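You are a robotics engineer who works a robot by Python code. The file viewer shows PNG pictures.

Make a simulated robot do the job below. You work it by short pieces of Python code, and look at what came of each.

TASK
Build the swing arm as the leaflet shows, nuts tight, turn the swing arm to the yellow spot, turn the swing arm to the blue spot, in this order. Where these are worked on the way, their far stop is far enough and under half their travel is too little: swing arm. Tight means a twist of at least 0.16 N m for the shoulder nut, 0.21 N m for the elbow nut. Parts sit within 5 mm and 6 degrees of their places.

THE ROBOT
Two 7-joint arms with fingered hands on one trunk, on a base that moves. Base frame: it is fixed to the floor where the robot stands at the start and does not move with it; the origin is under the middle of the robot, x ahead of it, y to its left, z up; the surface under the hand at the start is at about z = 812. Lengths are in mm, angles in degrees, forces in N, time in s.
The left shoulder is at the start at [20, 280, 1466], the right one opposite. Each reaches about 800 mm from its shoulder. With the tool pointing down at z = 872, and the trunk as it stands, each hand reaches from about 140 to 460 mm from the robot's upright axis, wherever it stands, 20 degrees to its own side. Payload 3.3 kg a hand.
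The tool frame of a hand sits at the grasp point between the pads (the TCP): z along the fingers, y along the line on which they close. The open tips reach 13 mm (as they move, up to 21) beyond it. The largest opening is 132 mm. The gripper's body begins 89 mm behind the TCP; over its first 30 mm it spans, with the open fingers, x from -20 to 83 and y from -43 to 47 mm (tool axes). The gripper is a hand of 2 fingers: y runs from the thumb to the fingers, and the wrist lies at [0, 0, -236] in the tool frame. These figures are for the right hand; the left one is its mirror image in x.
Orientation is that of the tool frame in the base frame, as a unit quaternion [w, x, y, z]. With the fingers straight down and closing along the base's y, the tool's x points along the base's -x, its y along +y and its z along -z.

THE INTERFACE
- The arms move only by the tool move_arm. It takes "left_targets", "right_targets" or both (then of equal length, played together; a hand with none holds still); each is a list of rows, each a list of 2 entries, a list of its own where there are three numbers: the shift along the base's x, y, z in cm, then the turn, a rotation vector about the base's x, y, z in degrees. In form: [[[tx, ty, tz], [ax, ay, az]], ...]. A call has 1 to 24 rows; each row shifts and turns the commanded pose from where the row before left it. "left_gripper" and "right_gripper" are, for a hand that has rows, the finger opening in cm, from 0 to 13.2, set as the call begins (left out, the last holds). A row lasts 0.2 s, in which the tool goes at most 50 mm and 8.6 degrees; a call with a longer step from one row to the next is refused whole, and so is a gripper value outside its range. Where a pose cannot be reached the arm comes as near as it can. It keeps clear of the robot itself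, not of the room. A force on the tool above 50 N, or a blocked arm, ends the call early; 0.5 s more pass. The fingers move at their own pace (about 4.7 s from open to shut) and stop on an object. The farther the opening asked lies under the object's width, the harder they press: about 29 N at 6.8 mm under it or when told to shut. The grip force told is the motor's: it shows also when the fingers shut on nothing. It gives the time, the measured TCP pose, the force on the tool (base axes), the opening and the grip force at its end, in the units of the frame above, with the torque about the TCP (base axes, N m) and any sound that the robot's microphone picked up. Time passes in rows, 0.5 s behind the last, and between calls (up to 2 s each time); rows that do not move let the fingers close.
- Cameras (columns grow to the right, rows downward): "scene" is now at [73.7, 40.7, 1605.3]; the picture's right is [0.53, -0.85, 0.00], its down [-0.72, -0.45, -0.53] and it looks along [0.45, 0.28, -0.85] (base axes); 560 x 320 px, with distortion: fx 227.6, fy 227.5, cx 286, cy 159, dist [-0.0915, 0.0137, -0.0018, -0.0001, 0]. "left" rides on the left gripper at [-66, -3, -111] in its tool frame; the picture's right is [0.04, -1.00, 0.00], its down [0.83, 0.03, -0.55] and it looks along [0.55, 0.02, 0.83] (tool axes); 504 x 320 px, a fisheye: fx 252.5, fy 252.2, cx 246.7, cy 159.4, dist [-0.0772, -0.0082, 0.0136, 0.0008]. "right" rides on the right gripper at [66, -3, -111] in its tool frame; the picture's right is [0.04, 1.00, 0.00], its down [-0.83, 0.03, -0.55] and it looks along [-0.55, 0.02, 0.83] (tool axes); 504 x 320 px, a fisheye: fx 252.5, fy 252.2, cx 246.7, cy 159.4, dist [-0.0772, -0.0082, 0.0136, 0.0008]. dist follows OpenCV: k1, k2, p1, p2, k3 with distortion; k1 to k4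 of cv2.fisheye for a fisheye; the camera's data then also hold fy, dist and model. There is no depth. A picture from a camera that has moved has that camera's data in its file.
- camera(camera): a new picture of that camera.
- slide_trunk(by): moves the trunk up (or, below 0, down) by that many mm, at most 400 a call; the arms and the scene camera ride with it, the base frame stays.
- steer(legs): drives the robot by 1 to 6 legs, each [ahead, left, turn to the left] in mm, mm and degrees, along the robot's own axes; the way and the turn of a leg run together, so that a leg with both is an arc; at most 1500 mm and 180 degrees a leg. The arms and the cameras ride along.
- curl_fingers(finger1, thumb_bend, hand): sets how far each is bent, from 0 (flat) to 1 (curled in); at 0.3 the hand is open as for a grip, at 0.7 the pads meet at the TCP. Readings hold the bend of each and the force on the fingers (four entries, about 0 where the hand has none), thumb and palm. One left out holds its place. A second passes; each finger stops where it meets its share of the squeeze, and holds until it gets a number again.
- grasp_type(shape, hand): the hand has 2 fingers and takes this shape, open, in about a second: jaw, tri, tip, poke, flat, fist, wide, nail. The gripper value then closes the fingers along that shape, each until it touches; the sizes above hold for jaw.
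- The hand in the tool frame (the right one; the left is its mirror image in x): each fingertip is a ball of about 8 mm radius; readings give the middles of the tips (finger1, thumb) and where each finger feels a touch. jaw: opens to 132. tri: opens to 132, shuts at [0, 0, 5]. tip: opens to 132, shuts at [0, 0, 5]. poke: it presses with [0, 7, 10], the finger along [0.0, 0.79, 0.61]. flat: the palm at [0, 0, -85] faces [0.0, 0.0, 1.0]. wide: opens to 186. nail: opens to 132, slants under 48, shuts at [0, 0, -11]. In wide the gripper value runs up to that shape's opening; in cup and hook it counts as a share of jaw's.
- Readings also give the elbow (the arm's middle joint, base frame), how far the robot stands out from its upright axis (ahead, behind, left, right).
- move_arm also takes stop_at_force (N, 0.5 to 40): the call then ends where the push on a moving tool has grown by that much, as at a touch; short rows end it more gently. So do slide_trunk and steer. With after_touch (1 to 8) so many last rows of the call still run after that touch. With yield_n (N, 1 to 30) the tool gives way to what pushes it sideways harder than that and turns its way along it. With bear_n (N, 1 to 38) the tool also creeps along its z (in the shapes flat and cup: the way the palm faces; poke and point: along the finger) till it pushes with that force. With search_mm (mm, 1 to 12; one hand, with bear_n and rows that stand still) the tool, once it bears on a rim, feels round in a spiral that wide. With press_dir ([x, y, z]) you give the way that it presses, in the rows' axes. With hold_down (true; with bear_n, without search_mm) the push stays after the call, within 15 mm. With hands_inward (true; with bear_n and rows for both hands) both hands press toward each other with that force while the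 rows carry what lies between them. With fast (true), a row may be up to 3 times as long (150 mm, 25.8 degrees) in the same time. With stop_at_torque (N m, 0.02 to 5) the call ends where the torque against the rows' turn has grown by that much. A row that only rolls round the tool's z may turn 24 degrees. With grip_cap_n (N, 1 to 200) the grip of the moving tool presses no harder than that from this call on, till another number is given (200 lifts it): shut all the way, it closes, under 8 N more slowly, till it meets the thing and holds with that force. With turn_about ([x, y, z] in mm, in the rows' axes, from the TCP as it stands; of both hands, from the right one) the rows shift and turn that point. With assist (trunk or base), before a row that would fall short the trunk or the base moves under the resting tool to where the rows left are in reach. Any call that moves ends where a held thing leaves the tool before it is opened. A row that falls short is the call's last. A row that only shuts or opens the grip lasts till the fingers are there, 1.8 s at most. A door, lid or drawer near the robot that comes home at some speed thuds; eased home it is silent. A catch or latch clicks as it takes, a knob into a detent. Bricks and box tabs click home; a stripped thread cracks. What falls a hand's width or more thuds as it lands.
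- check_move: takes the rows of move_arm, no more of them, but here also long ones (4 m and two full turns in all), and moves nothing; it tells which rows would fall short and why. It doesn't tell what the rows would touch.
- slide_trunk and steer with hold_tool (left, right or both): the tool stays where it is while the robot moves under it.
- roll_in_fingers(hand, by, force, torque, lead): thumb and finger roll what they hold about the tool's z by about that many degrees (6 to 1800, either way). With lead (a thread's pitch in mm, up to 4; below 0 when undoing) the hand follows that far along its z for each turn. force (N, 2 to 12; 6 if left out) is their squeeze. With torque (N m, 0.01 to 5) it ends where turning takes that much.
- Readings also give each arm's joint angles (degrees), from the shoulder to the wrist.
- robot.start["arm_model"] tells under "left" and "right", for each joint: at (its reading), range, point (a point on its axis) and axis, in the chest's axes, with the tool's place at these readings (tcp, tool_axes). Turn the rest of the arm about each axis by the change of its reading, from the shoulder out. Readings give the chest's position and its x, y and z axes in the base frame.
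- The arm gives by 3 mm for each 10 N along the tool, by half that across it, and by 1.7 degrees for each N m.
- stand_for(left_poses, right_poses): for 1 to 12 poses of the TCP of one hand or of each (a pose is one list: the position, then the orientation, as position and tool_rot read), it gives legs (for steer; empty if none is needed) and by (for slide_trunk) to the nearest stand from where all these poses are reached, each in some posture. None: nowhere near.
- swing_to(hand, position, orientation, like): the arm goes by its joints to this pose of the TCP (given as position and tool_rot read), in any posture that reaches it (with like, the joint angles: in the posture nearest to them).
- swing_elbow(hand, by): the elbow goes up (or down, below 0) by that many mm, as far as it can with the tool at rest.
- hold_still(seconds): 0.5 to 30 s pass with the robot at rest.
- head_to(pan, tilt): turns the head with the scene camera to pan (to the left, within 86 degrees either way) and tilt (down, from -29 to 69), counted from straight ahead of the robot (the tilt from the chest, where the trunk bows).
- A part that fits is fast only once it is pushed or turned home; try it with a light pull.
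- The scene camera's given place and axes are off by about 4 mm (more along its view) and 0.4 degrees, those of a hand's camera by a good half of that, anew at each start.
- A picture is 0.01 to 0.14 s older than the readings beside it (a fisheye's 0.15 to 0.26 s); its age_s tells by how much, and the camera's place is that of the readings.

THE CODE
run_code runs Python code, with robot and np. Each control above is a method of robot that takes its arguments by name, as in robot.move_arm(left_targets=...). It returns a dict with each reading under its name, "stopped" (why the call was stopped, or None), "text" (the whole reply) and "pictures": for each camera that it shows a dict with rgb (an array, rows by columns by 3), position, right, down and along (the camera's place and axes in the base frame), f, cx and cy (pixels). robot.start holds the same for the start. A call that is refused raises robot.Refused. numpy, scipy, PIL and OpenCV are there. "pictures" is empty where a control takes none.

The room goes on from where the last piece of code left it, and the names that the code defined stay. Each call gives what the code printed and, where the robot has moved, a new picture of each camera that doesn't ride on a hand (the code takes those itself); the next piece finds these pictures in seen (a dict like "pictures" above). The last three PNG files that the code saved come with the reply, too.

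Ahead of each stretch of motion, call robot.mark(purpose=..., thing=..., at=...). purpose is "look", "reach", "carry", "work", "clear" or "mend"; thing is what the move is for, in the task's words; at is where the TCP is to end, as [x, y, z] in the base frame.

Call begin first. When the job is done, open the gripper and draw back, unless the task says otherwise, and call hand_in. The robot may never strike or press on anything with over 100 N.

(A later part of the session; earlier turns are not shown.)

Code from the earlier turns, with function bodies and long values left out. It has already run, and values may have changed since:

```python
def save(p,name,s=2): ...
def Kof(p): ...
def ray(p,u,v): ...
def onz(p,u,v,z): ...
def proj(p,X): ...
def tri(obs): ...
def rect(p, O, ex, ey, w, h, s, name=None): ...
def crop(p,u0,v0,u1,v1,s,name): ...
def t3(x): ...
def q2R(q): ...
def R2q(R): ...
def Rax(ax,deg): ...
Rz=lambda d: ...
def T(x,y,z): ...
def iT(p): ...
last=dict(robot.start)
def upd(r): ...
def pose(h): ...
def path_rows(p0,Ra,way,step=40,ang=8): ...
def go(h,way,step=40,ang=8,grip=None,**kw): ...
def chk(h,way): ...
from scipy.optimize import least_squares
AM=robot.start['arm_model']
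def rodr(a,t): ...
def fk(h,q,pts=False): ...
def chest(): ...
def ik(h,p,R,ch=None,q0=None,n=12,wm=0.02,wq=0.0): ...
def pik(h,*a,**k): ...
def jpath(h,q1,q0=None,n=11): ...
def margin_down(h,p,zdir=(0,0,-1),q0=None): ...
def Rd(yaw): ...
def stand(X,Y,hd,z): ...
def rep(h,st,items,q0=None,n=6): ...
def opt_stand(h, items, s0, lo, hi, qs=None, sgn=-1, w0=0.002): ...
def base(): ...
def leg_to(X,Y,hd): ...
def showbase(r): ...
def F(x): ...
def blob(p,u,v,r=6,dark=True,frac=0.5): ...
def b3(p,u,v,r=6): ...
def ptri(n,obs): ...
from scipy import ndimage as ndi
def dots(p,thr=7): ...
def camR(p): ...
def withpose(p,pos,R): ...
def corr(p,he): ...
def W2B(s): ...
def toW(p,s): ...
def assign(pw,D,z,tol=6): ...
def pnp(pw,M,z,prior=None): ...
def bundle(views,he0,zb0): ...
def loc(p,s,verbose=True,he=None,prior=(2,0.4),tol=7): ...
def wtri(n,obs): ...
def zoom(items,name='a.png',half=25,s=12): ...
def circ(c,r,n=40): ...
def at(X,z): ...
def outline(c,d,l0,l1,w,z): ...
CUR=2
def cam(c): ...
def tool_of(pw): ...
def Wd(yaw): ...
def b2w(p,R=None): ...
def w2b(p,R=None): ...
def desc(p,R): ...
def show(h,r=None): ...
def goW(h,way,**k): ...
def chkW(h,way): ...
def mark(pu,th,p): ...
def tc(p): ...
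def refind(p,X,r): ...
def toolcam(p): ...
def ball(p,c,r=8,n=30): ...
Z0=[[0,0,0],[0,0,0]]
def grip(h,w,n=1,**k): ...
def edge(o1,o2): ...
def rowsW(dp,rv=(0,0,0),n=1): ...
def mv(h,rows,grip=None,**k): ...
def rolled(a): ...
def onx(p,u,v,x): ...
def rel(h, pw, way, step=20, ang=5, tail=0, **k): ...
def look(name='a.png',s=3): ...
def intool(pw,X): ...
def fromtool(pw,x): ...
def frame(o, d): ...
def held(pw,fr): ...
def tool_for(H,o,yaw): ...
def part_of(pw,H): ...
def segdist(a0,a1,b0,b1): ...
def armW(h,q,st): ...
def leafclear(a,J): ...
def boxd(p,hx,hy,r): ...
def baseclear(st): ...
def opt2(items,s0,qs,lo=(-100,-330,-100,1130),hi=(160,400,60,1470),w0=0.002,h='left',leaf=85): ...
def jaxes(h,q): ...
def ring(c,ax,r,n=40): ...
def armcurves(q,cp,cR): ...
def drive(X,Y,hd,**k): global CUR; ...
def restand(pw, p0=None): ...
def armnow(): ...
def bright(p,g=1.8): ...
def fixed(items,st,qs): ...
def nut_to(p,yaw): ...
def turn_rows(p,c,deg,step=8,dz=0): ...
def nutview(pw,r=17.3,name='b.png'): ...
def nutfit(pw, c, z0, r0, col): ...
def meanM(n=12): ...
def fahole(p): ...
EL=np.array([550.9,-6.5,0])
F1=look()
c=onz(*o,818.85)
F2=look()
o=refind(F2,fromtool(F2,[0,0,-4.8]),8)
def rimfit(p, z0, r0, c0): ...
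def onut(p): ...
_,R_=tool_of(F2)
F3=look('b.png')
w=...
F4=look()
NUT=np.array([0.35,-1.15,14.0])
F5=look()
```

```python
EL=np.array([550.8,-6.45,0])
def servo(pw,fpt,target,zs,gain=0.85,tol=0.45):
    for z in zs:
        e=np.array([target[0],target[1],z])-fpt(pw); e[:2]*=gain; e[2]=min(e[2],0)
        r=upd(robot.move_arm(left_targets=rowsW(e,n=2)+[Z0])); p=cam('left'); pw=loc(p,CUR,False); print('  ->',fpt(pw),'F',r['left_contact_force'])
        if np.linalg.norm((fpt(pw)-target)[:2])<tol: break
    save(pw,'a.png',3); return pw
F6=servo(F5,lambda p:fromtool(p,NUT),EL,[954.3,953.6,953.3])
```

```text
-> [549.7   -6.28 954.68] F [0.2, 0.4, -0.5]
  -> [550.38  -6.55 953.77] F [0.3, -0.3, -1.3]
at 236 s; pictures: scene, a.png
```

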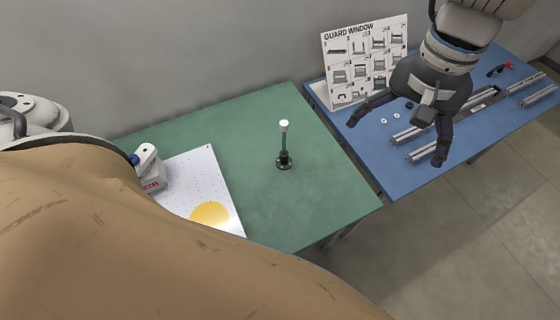

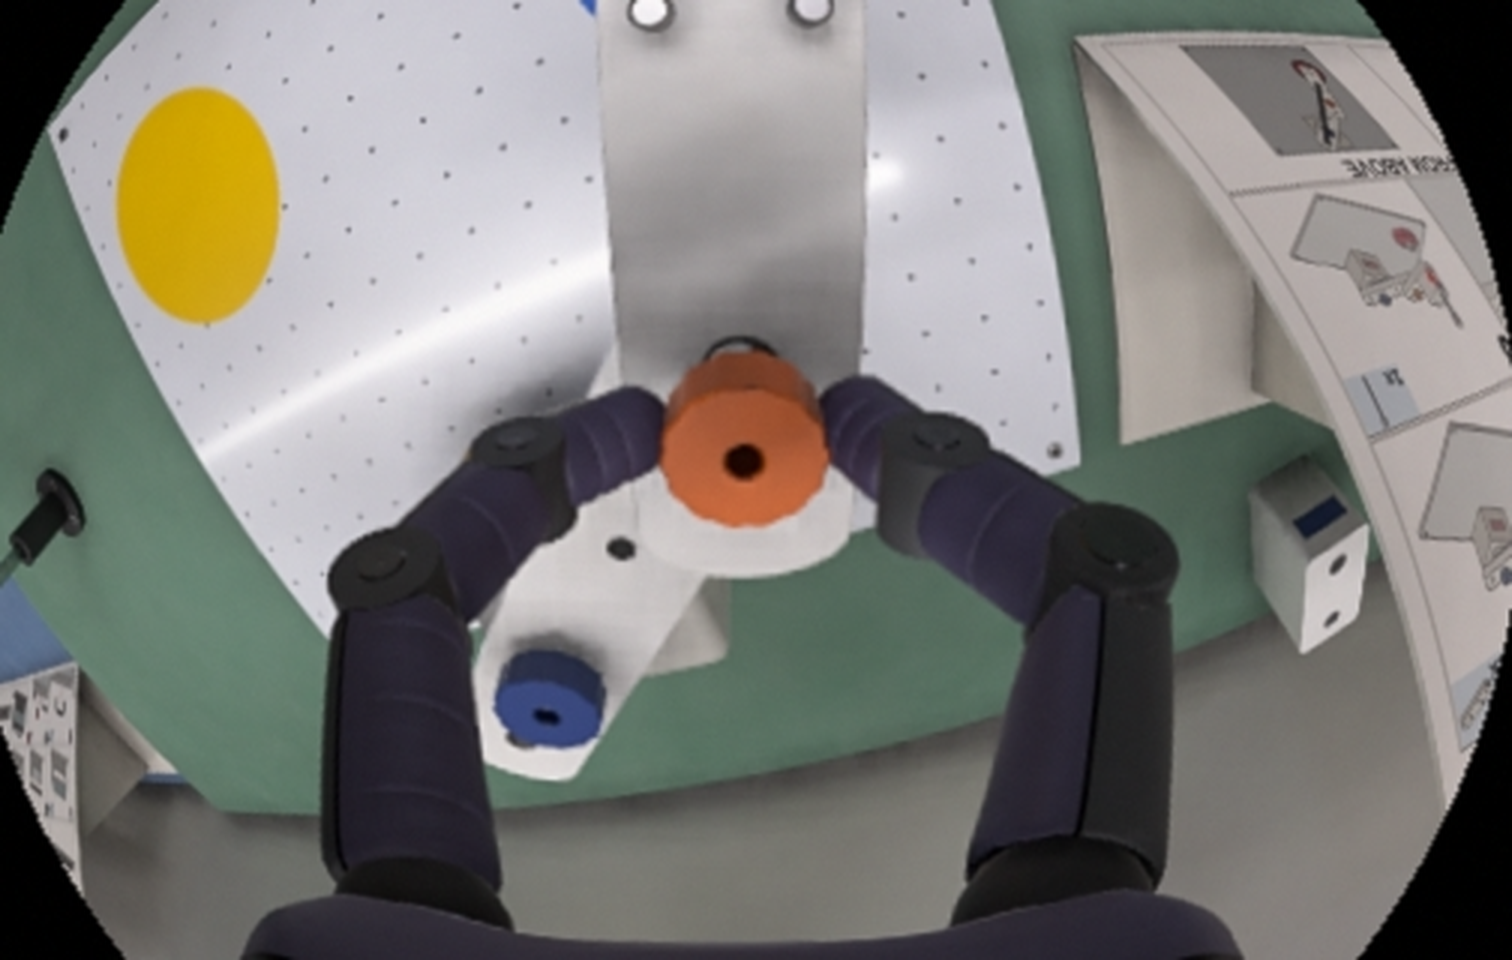

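```python
o=onut(F6);c=onz(*o,-4.8);NUT=np.array([c[0]-0.15,c[1],14.0]);e=EL-fromtool(F6,NUT);print(fromtool(F6,NUT))
mark('work','elbow nut',EL+[0,0,953])
r=mv('left',rowsW([e[0]*.85,e[1]*.85,-0.3],n=1)+[Z0]+rowsW([0,0,-5],n=5),stop_at_force=2.0)
F7=look();print('nut bottom',fromtool(F7,NUT));onut(F7);
```

```text
hole px [247.61 153.32] [ 0.47 -1.83 -4.8 ] rim [ 0.24 -1.85 14.11]
[550.54  -5.89 953.77]
left t 238.0 stop: None | W [550.68  -7.57 962.1 ] yaw -16.96 tiltxy [0.12 0.32] F [-0.15  0.93  0.1 ] M [ 0.03  0.01 -0.04] w 26.3 gf 8.1 J [63.0, 139.6, -103.3, 132.1, -53.0, -4.5, 30.0] tips [[0.0, 17.8, 4.4], [0.4, -22.0, 4.2]]
   + ['left_touch: [[-2.2, 12.6, 4.6], [1.1, -16.5, 3.7]]', "left joints allow a turn about the tool's z of: [200.0, -140.0]"]
dots 98 rms 0.10 dpos [ 0.3  -0.94 -0.81] drotW [-0.06  0.15  0.17] sd [0.14 0.16 0.09 0.03 0.02 0.01]
seen W [550.56  -8.16 961.61] yaw -16.89 tiltxy [0.01 0.25]
nut bottom [551.4   -6.43 947.62]
hole px [247.7  153.31] [ 0.46 -1.88 -4.8 ] rim [ 0.33 -1.88 14.1 ]
at 238 s; pictures: scene, a.png
```

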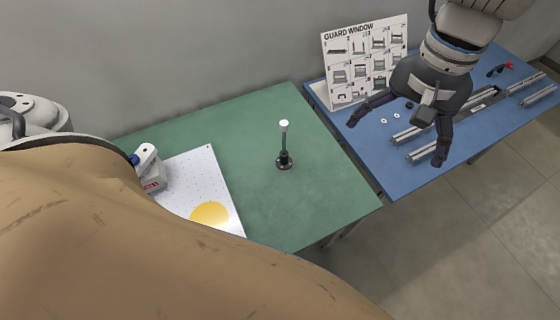

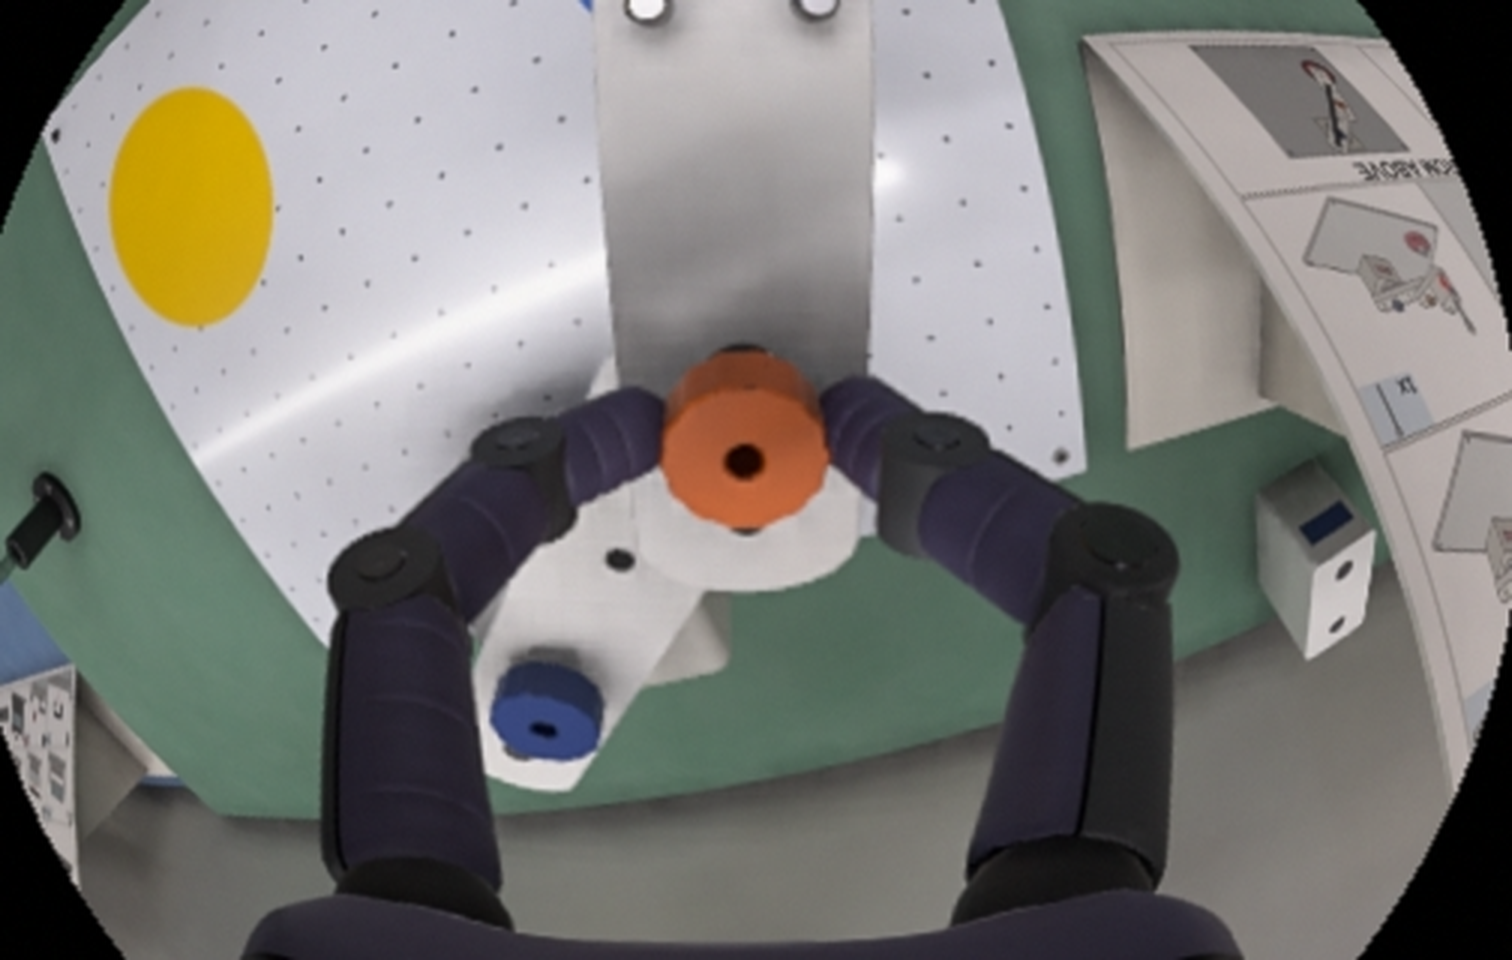

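```python
r=mv('left',rowsW([-0.4,0,-6.5],n=5),stop_at_force=2.0)
F8=look('b.png');print('nut bottom',fromtool(F8,NUT));p_,R_=tool_of(F8)
r=mv('left',turn_rows(p_,EL,-160,step=8),bear_n=2.5,stop_at_torque=0.15)
F9=look();print('nut bottom',fromtool(F9,NUT));print(nutfit(F9,EL,961,14.15,0))
```

```text
left t 239.9 stop: stopped in row 5 (left hand): the force on the tool changed by as much as was asked; the commanded pose now lies on the row's line, as far along as the tool got | W [551.04  -6.96 955.  ] yaw -16.85 tiltxy [0.16 0.43] F [-0.98 -1.54  1.3 ] M [-0.01  0.01  0.01] w 26.3 gf 8.4 J [63.8, 138.8, -105.3, 131.3, -52.1, -5.6, 29.3] tips [[0.0, 17.8, 4.4], [0.4, -22.0, 4.2]]
   + ['left_touch: [[-1.1, 13.2, 4.5], [0.6, -16.7, 3.4]]', "left joints allow a turn about the tool's z of: [200.0, -140.0]", "stopped in row 5 (left hand): the force on the tool changed by as much as was asked; the commanded pose now lies on the row's line, as far along as the tool got"]
dots 96 rms 0.10 dpos [ 0.7  -0.52 -1.34] drotW [0.02 0.2  0.12] sd [0.13 0.16 0.09 0.03 0.02 0.01]
seen W [550.39  -7.45 954.97] yaw -16.91 tiltxy [0.01 0.29]
nut bottom [551.23  -5.72 940.98]
left t 244.3 stop: None | W [550.68  -4.74 954.8 ] yaw -177.38 tiltxy [-0.38 -0.16] F [ 1.06 -2.62  2.2 ] M [-0.05  0.03  0.04] w 27.0 gf 8.2 J [51.1, 136.4, -106.2, 130.5, -38.4, -3.4, -131.0] tips [[0.0, 17.8, 4.4], [0.4, -22.0, 4.2]]
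   + ['left_touch: [[-0.9, 12.0, 3.8], [0.4, -16.0, 3.7]]', "left joints allow a turn about the tool's z of: [40.0, -300.0]"]
dots 87 rms 0.11 dpos [-3.43  2.53 -0.78] drotW [ 0.19 -0.    2.06] sd [0.16 0.17 0.09 0.03 0.03 0.01]
seen W [548.42  -5.92 954.14] yaw -175.34 tiltxy [-0.34 -0.23]
nut bottom [548.17  -7.83 940.15]
962.42
at 244 s; pictures: scene, b.png, a.png
```

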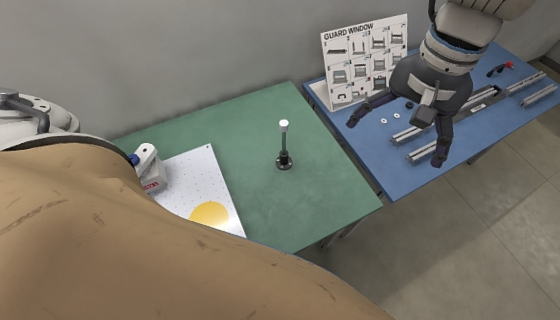

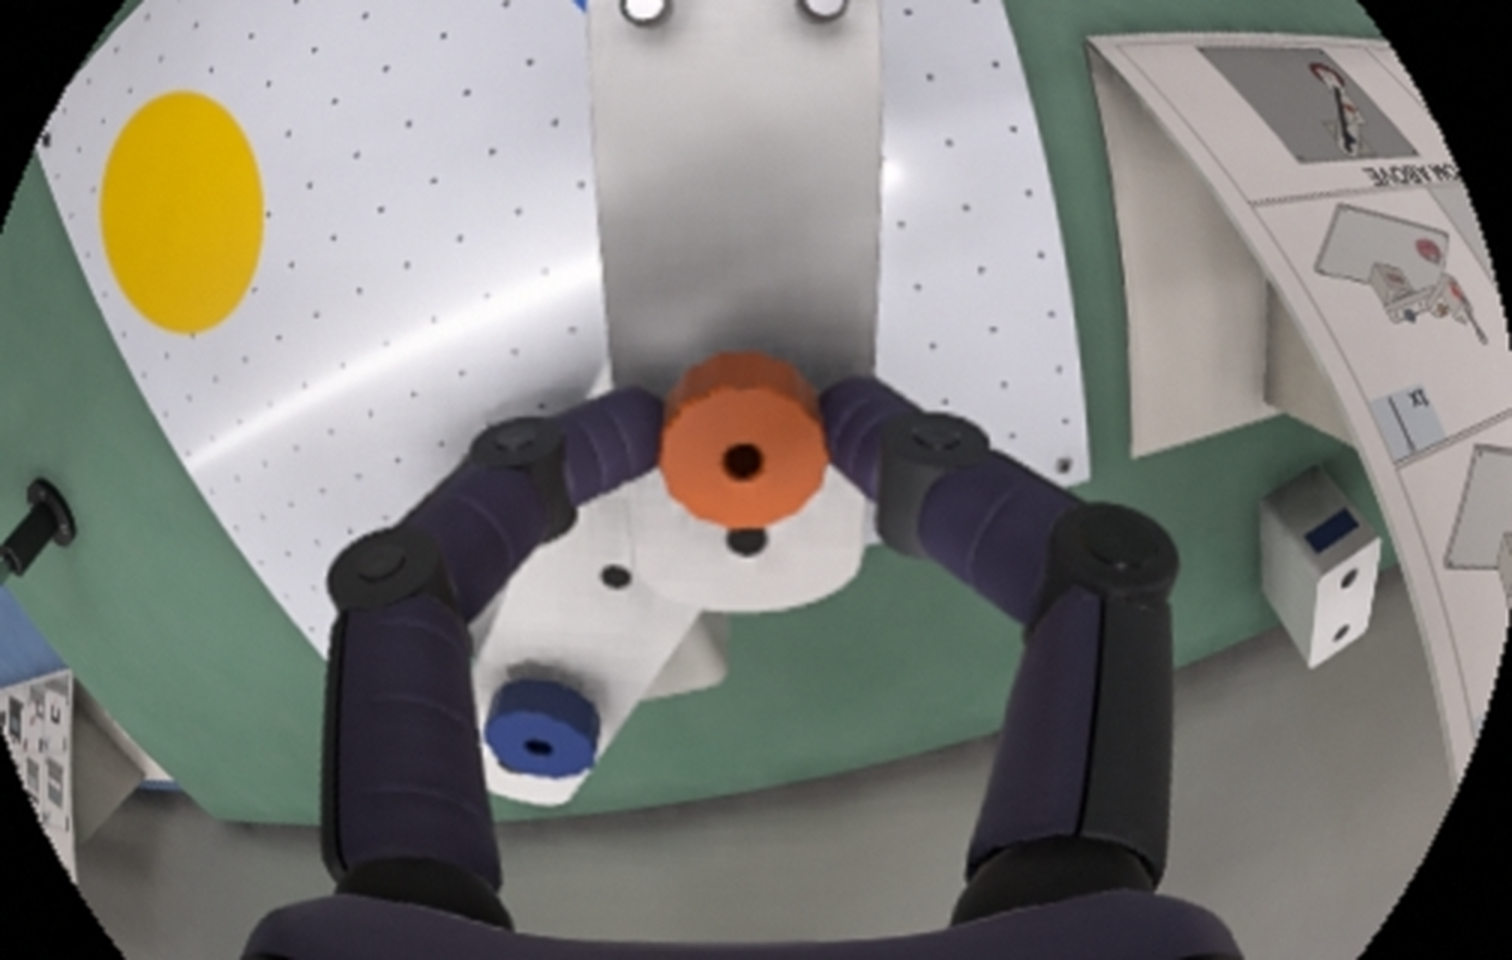

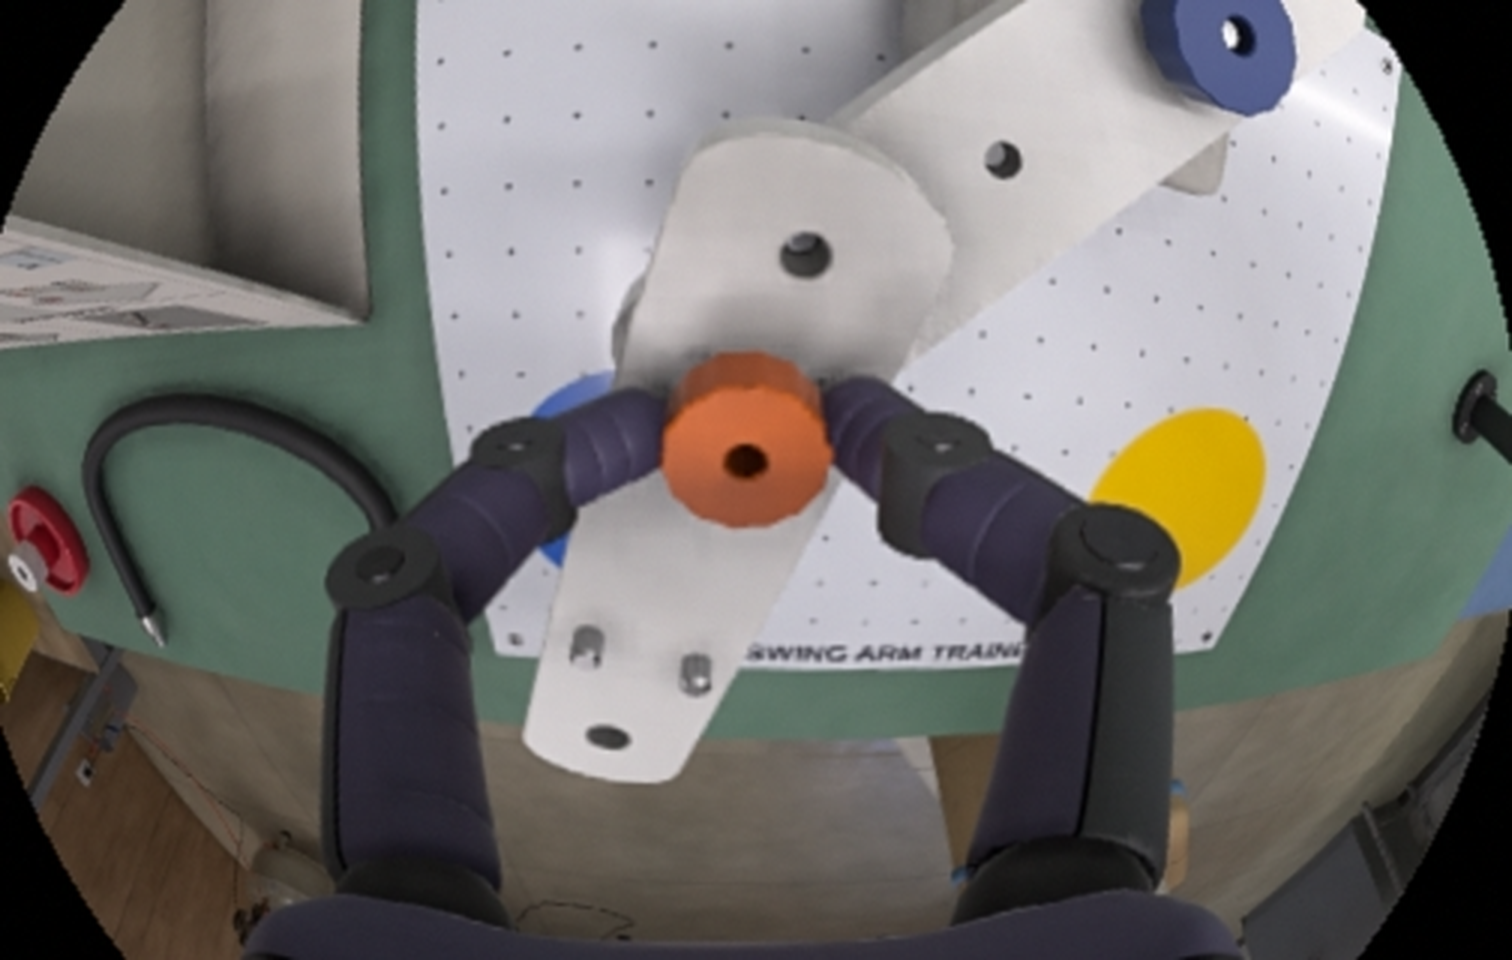

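```python
import inspect
pw=look('a.png'); print(EL, nutfit(pw,EL,960,14.15,0))
show('left')
```

```text
dots 87 rms 0.11 dpos [-3.44  2.54 -0.8 ] drotW [ 0.19 -0.    2.06] sd [0.16 0.17 0.09 0.03 0.03 0.01]
seen W [548.42  -5.92 954.12] yaw -175.34 tiltxy [-0.35 -0.23]
[550.8   -6.45   0.  ] 962.38
left t 244.3 stop: None | W [550.68  -4.74 954.8 ] yaw -177.38 tiltxy [-0.38 -0.16] F [ 1.06 -2.62  2.2 ] M [-0.05  0.03  0.04] w 27.0 gf 8.2 J [51.1, 136.4, -106.2, 130.5, -38.4, -3.4, -131.0] tips [[0.0, 17.8, 4.4], [0.4, -22.0, 4.2]]
   + ['taken']
at 244 s; pictures: a.png
```

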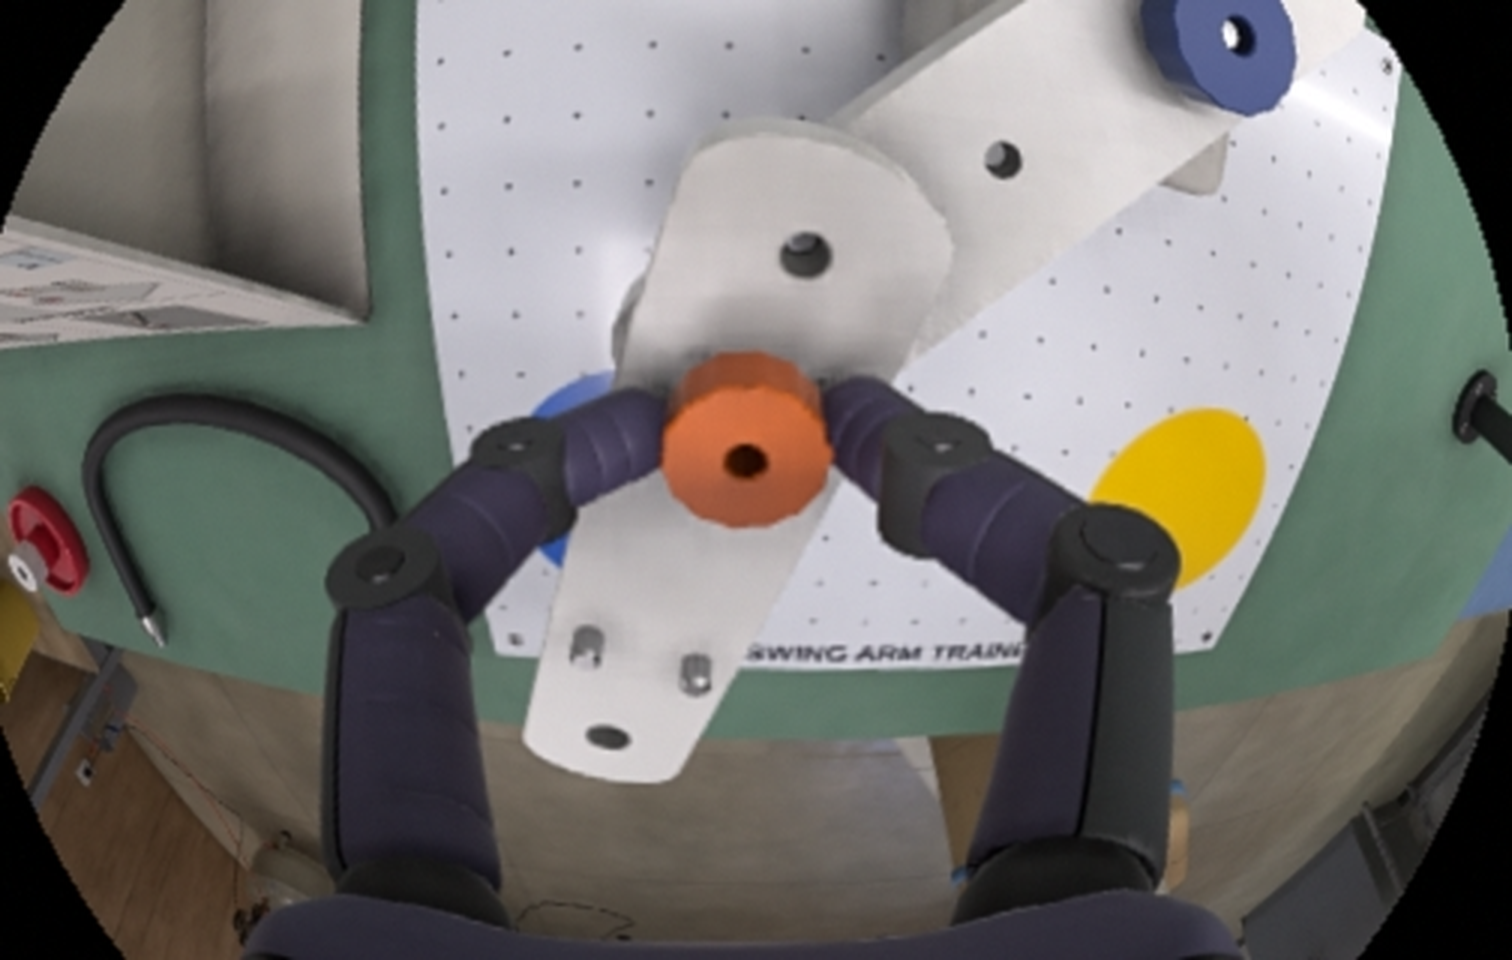

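```python
def rim3(pw,c,r0,arcs=((-60,60),(120,240)),w=3.0):
    im=pw['rgb'].astype(np.float32); c=np.array(c,float)
    for it in range(2):
        pts=[]; cdir=np.arctan2(c[1]-pw['position'][1],c[0]-pw['position'][0])
        for a0,a1 in arcs:
            for a in cdir+np.radians(np.r_[a0:a1+1:4]):
                rr=np.linspace(r0-w,r0+w,57); X=np.c_[c[0]+rr*np.cos(a),c[1]+rr*np.sin(a),0*rr+c[2]]; q=proj(pw,X)
                v=np.stack([ndi.map_coordinates(im[...,k],[q[:,1],q[:,0]],order=1) for k in range(3)],1); dv=np.linalg.norm(np.gradient(ndi.gaussian_filter1d(v,2,axis=0),axis=0),axis=1); pts.append(q[np.argmax(dv)])
        r=least_squares(lambda x:[np.linalg.norm((onz(pw,u,v,x[2])-x)[:2])-r0 for u,v in pts],c,loss='soft_l1',f_scale=0.3); c=r.x
    return c.round(2),np.std(r.fun).round(2)
print(rim3(pw,at(EL,961),14.15))
o=b3(pw,745,461,9); 
for z in [959,960,961,962]: print(z,onz(*o,z))
o=b3(pw,805,254,12); print('pin hole',onz(*o,939.5))
o=b3(pw,1003,160,9); print('mid hole',onz(*o,918.8))
o=b3(pw,607,737,9); print('quill',onz(*o,936),onz(*o,939))
zoom([(pw,249,150,[circ(at(EL,962.4),14.15),circ(at(EL,959),14.15)])],'b.png',40,10)
```

```text
(array([547.79,  -8.18, 958.54]), np.float64(0.31))
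959 [548.03  -8.08 959.  ]
960 [548.67  -8.04 960.  ]
961 [549.32  -8.   961.  ]
962 [549.96  -7.95 962.  ]
pin hole [578.54 -17.33 939.5 ]
mid hole [597.48 -58.84 918.8 ]
quill [436.12  26.32 936.  ] [440.3   25.62 939.  ]
at 244 s; pictures: b.png
```

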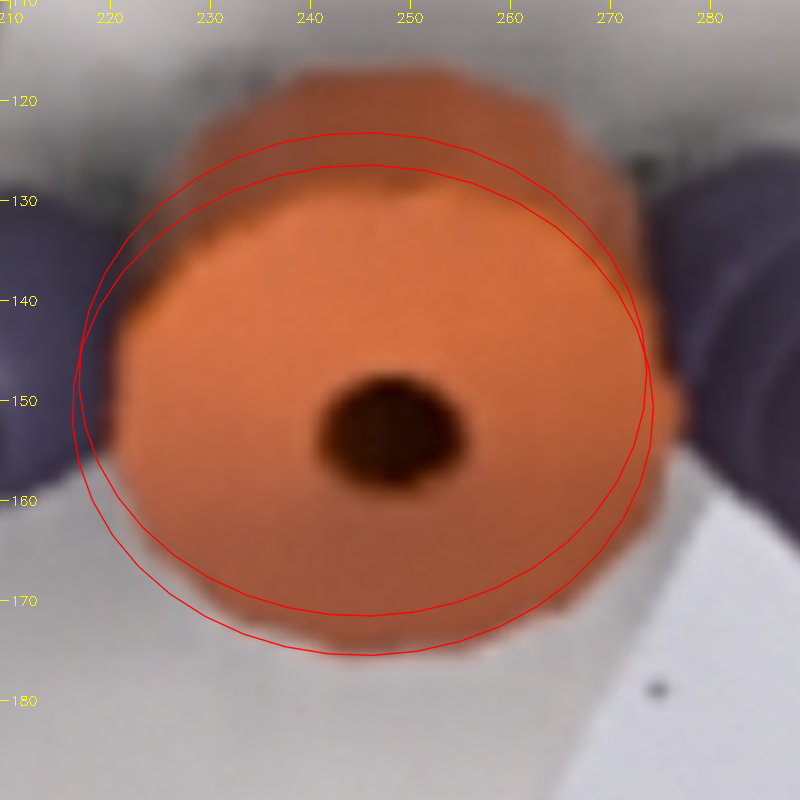

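```python
EL=np.array([548.9,-8.1,0.])
mark('work','elbow nut',at(EL,957))
r=mv('left',[Z0]*3,grip=4.2)
pw=look('a.png')
p0,Ra=tool_of(pw)
print(rim3(pw,at(EL,960),14.15))
o=refind(pw,at(EL,960),9); print(onz(*o,960.2))
```

```text
left t 245.7 stop: None | W [551.43  -4.52 954.6 ] yaw -177.02 tiltxy [-0.4  -0.28] F [ 0.54 -0.01  0.1 ] M [-0.03  0.    0.  ] w 42.6 gf 0.2 J [51.1, 136.3, -106.3, 130.6, -38.5, -3.5, -130.7] tips [[-0.3, 28.6, 4.9], [0.1, -30.5, 4.7]]
   + ['left_mean force: [0.56, -0.14, 0.87]', 'right_mean force: [0.13, -0.06, 0.12]', "left joints allow a turn about the tool's z of: [40.0, -300.0]"]
dots 87 rms 0.13 dpos [-2.93 -1.44 -0.7 ] drotW [0.03 0.04 0.2 ] sd [0.16 0.18 0.09 0.04 0.03 0.01]
seen W [547.81  -5.   953.68] yaw -177.03 tiltxy [-0.41 -0.18]
(array([548.15,  -8.13, 958.97]), np.float64(0.68))
[548.72  -7.96 960.2 ]
at 246 s; pictures: scene, a.png
```

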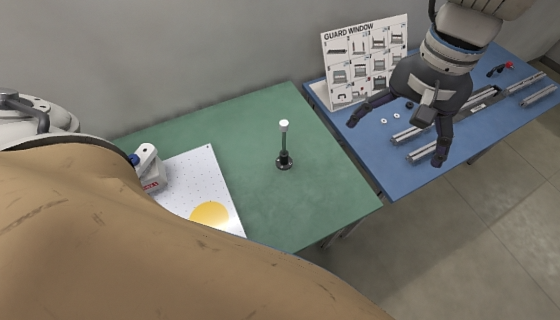

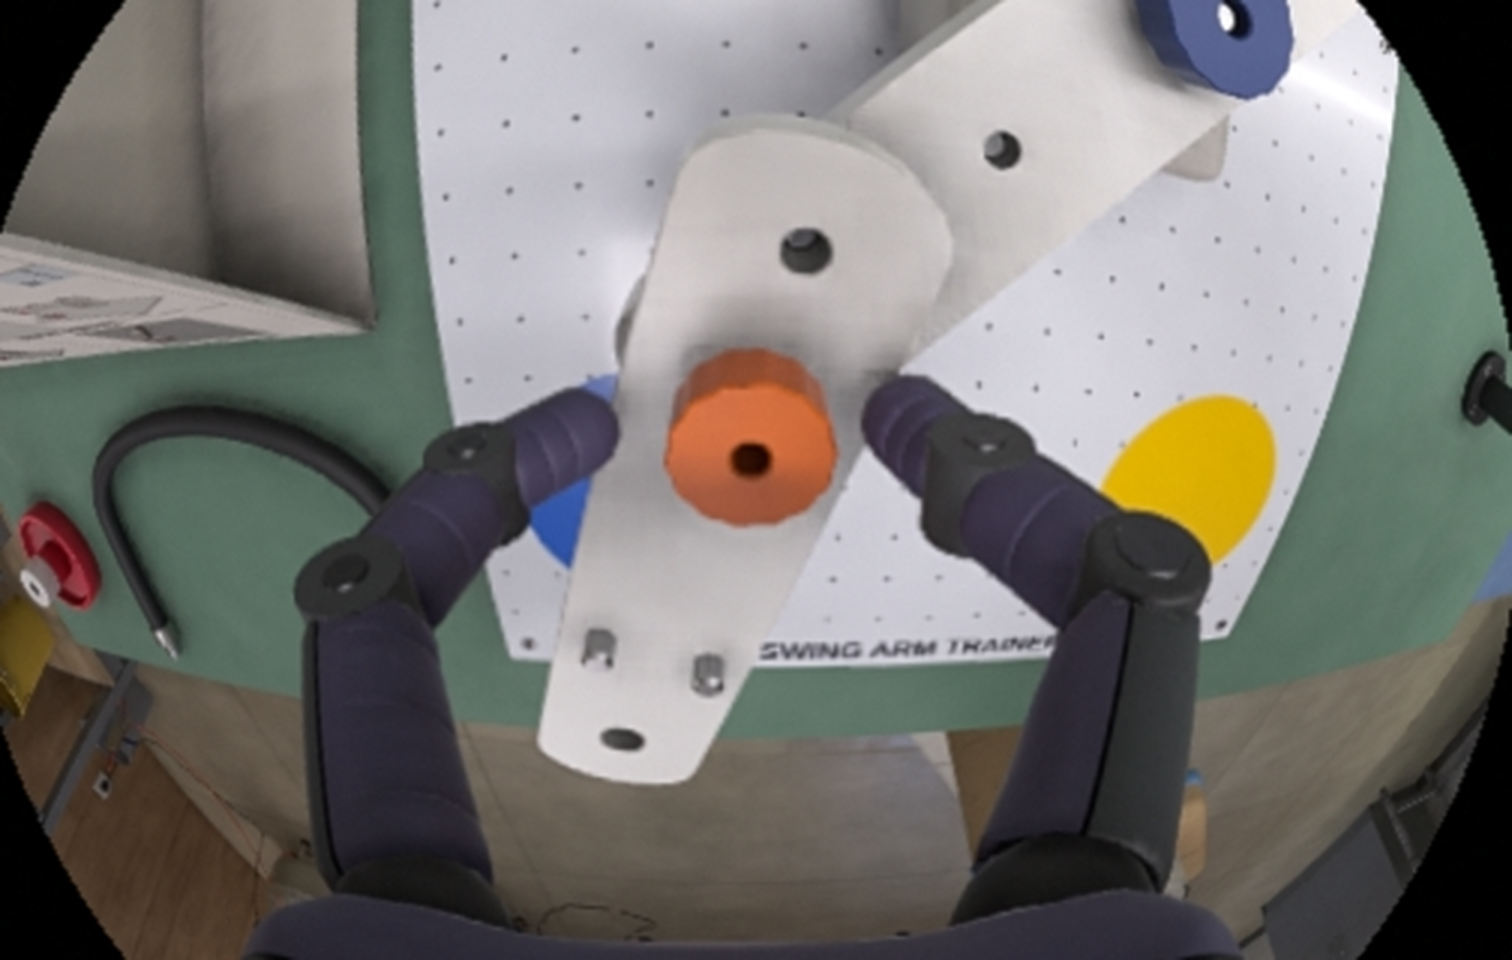

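```python
EL=np.array([548.6,-8.05,0.])
d=np.array(at(EL,956.5))-p0
r=mv('left',rowsW(d,[0,0,150],n=7)+[Z0])
pw=look('a.png')
print(rim3(pw,at(EL,960),14.15))
o2=refind(pw,at(EL,960),9); print(onz(*o2,960)); wtri('nut',[o,o2])
```

```text
left t 247.0 stop: stopped in row 5 (left hand): the force on the tool passed its limit at 52 N (the readings are from after the stop); the commanded pose is now the measured one | W [547.17 -24.77 953.4 ] yaw -101.50 tiltxy [-0.6  -3.04] F [0.27 0.64 0.4 ] M [-0.02 -0.06  0.01] w 32.7 gf 6.7 J [55.9, 136.5, -105.5, 132.6, -42.2, -3.5, -53.4] tips [[0.3, 17.8, 1.8], [0.5, -22.4, 3.3]]
   + ['left_touch: [-, [-4.0, -23.6, 13.1]]', "left joints allow a turn about the tool's z of: [120.0, -220.0]", 'stops so far: 1, the hardest at 52 N', 'stopped in row 5 (left hand): the force on the tool passed its limit at 52 N (the readings are from after the stop); the commanded pose is now the measured one']
dots 65 rms 0.16 dpos [-1.61  1.74 -2.5 ] drotW [-0.15  0.03 -0.18] sd [0.2  0.17 0.08 0.03 0.04 0.02]
seen W [545.22 -25.06 952.22] yaw -101.78 tiltxy [-0.74 -3.15]
(array([551.3 ,  -5.29, 961.48]), np.float64(0.77))
[550.95  -6.15 960.  ]
nut [550.11  -7.06 960.49] [1.3, 1.3]
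at 247 s; hardest force stop 52 N; pictures: scene, a.png
```

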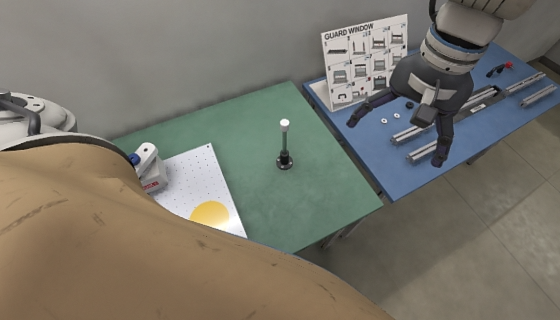

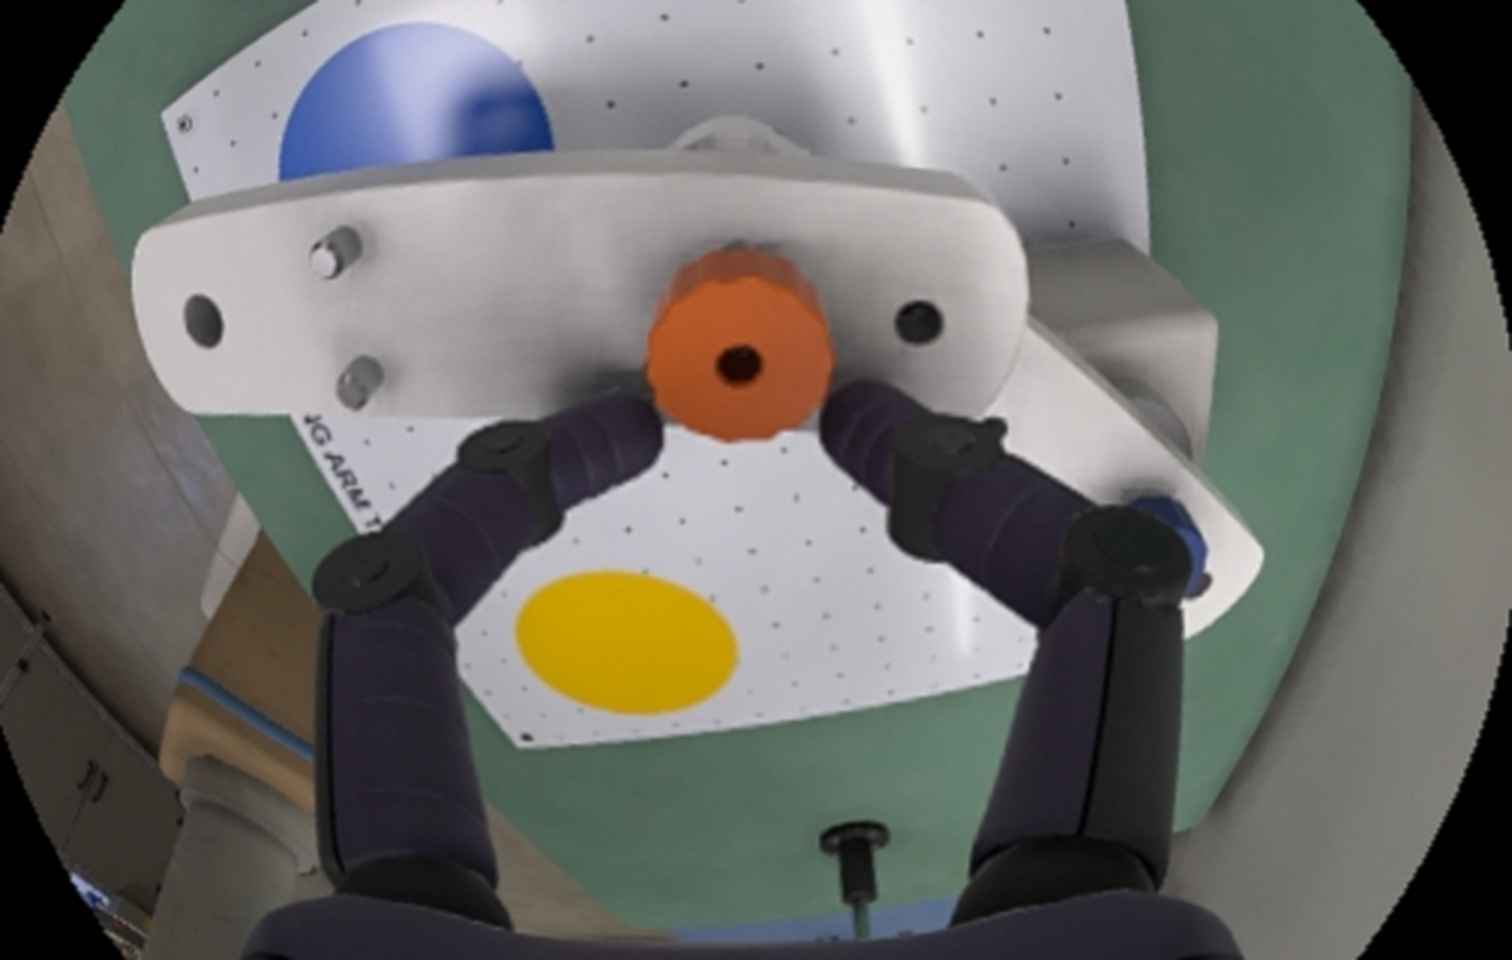

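```python
print(r['text'])
armnow()
print(rowsW(d,[0,0,150],n=7)[0], d, p0)
```

```text
time: 247.0
left_position: [515.6, 186.4, 953.4]
left_tool_rot: [0.017, 0.774, -0.632, 0.021]
left_contact_force: [0.0, 0.7, 0.4]
left_wrist_torque: [0.0, -0.06, 0.01]
left_width: 32.7
left_finger_force: 6.7
left_shape: tip
left_bend: [0.65, 0.6]
left_finger forces: [0.0, 0.1, 0.0, 0.0, 0.5, 0.0]
left_fingertips: [[0.3, 17.8, 1.8], [0.5, -22.4, 3.3]]
left_touch: [-, [-4.0, -23.6, 13.1]]
left_joint angles: [55.9, 136.5, -105.5, 132.6, -42.2, -3.5, -53.4]
left_elbow: [386.4, 245.5, 1408.0]
right_position: [493.7, -434.7, 1162.9]
right_tool_rot: [0.0, 0.303, 0.953, -0.002]
right_contact_force: [-0.8, -0.1, 0.6]
right_wrist_torque: [0.0, 0.03, 0.02]
right_width: 131.9
right_finger_force: 0.0
right_shape: jaw
right_bend: [0.3, 0.3]
right_finger forces: [0.0, 0.0, 0.1, 0.1, 0.0, 0.0]
right_fingertips: [[0.3, 73.9, 4.9], [-0.5, -74.5, 5.5]]
right_joint angles: [124.3, -12.7, -98.7, 73.8, -84.0, 36.2, 85.9]
right_elbow: [307.7, -544.2, 1455.6]
left joints allow a turn about the tool's z of: [120.0, -220.0]
trunk travel left (down, up): [-586.0, 175.0]
robot x, y, heading: [211.6, -243.6, -35.3]
stands out: [385.0, 301.0, 605.0, 337.0]
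chest position: [212.3, -238.1, 1304.0]
chest axes: [[0.8165, -0.5773, -0.0048], [0.5773, 0.8165, -0.0044], [0.0065, 0.0008, 1.0]]
head pan, tilt: [32.2, 58.0]
stops so far: 1, the hardest at 52 N
stopped in row 5 (left hand): the force on the tool passed its limit at 52 N (the readings are from after the stop); the commanded pose is now the measured one
shoulder [ 346. -164. 1304.] elbow [ 448.   90. 1406.] j5 [ 549.   -4. 1262.] j6 [ 545.  -11. 1191.] leaf [402. 265. 224. 193.]
[[0.02748024704854174, -0.03560622284547447, 0.04028773024117689], [0.0, 0.0, 21.428571428571427]] [ 0.79 -3.05  2.82] [547.81  -5.   953.68]
at 247 s; pictures: none, as the robot has not moved
```

```python
print(AM['left']['rg'])
q=last['left_joint angles']
for z in [1304,1350,1400,1440]:
    fixed([('nut',np.array(at(EL,957.)),Wd(-100))],(99.5,-302,-58.3,z),[q])
```

```text
[[ -66.  170.]
 [ -23.  147.]
 [-147.  147.]
 [   2.  144.]
 [ -84.   84.]
 [-115.  115.]
 [-172.  172.]]
stand [  99. -302.  -58. 1304.] cost 7.16 [100.  19.]
  nut [-28. 126. -92. 131.  30.  -3. -45.] err 0.0 m 13 elbow [ 594.  -96. 1437.] j5 [ 552.   -6. 1264.] leaf [440. 266. 222. 183.]
stand [  99. -302.  -58. 1350.] cost 6.46 [100.  19.]
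  nut [-20. 117. -89. 126.  20.  -8. -44.] err 0.0 m 18 elbow [ 594.  -58. 1452.] j5 [ 557.   -2. 1263.] leaf [437. 262. 222. 183.]
stand [  99. -302.  -58. 1400.] cost 6.15 [100.  19.]
  nut [-13. 107. -90. 119.  13. -12. -44.] err 0.0 m 25 elbow [ 594.  -30. 1458.] j5 [ 560.   -0. 1263.] leaf [430. 259. 222. 183.]
stand [  99. -302.  -58. 1440.] cost 6.06 [100.  19.]
  nut [ -9.  99. -90. 112.  10. -13. -44.] err 0.0 m 32 elbow [ 593.  -19. 1459.] j5 [ 562.    1. 1262.] leaf [427. 258. 223. 183.]
at 247 s; pictures: none, as the robot has not moved
```

```python
EL=np.array([550.9,-6.2,0.])
mark('mend','elbow nut',at(EL,957.5))
p0,Ra=tool_of(pw)
r=rel('left',pw,[(p0+[0,0,8],Ra)],step=2.7,grip=4.6)
pw=look('a.png')
r=rel('left',pw,[(at(EL,958.5),Wd(-100))],step=5,ang=2,tail=2,stop_at_force=10)
pw=look('a.png')
print(rim3(pw,at(EL,960),14.15))
o3=refind(pw,at(EL,960),9); print(onz(*o3,960))
```

```text
left t 248.2 stop: None | W [548.3  -30.79 961.5 ] yaw -101.34 tiltxy [-0.61 -2.78] F [ 0.38 -0.38  0.4 ] M [-0.01 -0.01  0.01] w 45.6 gf 0.1 J [54.9, 137.4, -103.3, 133.7, -43.0, -2.7, -52.0] tips [[0.1, 30.7, 4.6], [-0.5, -32.1, 4.8]]
   + ["left joints allow a turn about the tool's z of: [120.0, -220.0]", 'stops so far: 1, the hardest at 52 N']
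dots 73 rms 0.17 dpos [-1.9  -1.43 -1.63] drotW [0.08 0.05 0.24] sd [0.23 0.2  0.08 0.03 0.04 0.02]
seen W [545.49 -32.22 960.79] yaw -101.21 tiltxy [-0.63 -2.77]
left t 250.0 stop: None | W [552.29  -5.32 960.4 ] yaw -100.12 tiltxy [ 0.27 -0.5 ] F [-0.62 -0.17  0.5 ] M [0.01 0.03 0.02] w 45.3 gf 0.1 J [54.5, 138.4, -105.3, 131.1, -42.4, -3.2, -54.3] tips [[0.1, 30.7, 4.6], [-0.5, -32.1, 4.8]]
   + ['left_mean force: [-0.04, 0.07, -0.17]', 'right_mean force: [-0.04, -0.22, -0.26]', "left joints allow a turn about the tool's z of: [120.0, -220.0]", 'stops so far: 1, the hardest at 52 N']
dots 87 rms 0.15 dpos [-0.34 -1.78  0.55] drotW [-0.02  0.08  0.16] sd [0.18 0.15 0.07 0.03 0.03 0.02]
seen W [550.17  -6.97 958.93] yaw -100.07 tiltxy [ 0.15 -0.45]
(array([550.74,  -6.9 , 958.62]), np.float64(0.67))
[550.84  -6.08 960.  ]
at 250 s; pictures: scene, a.png
```

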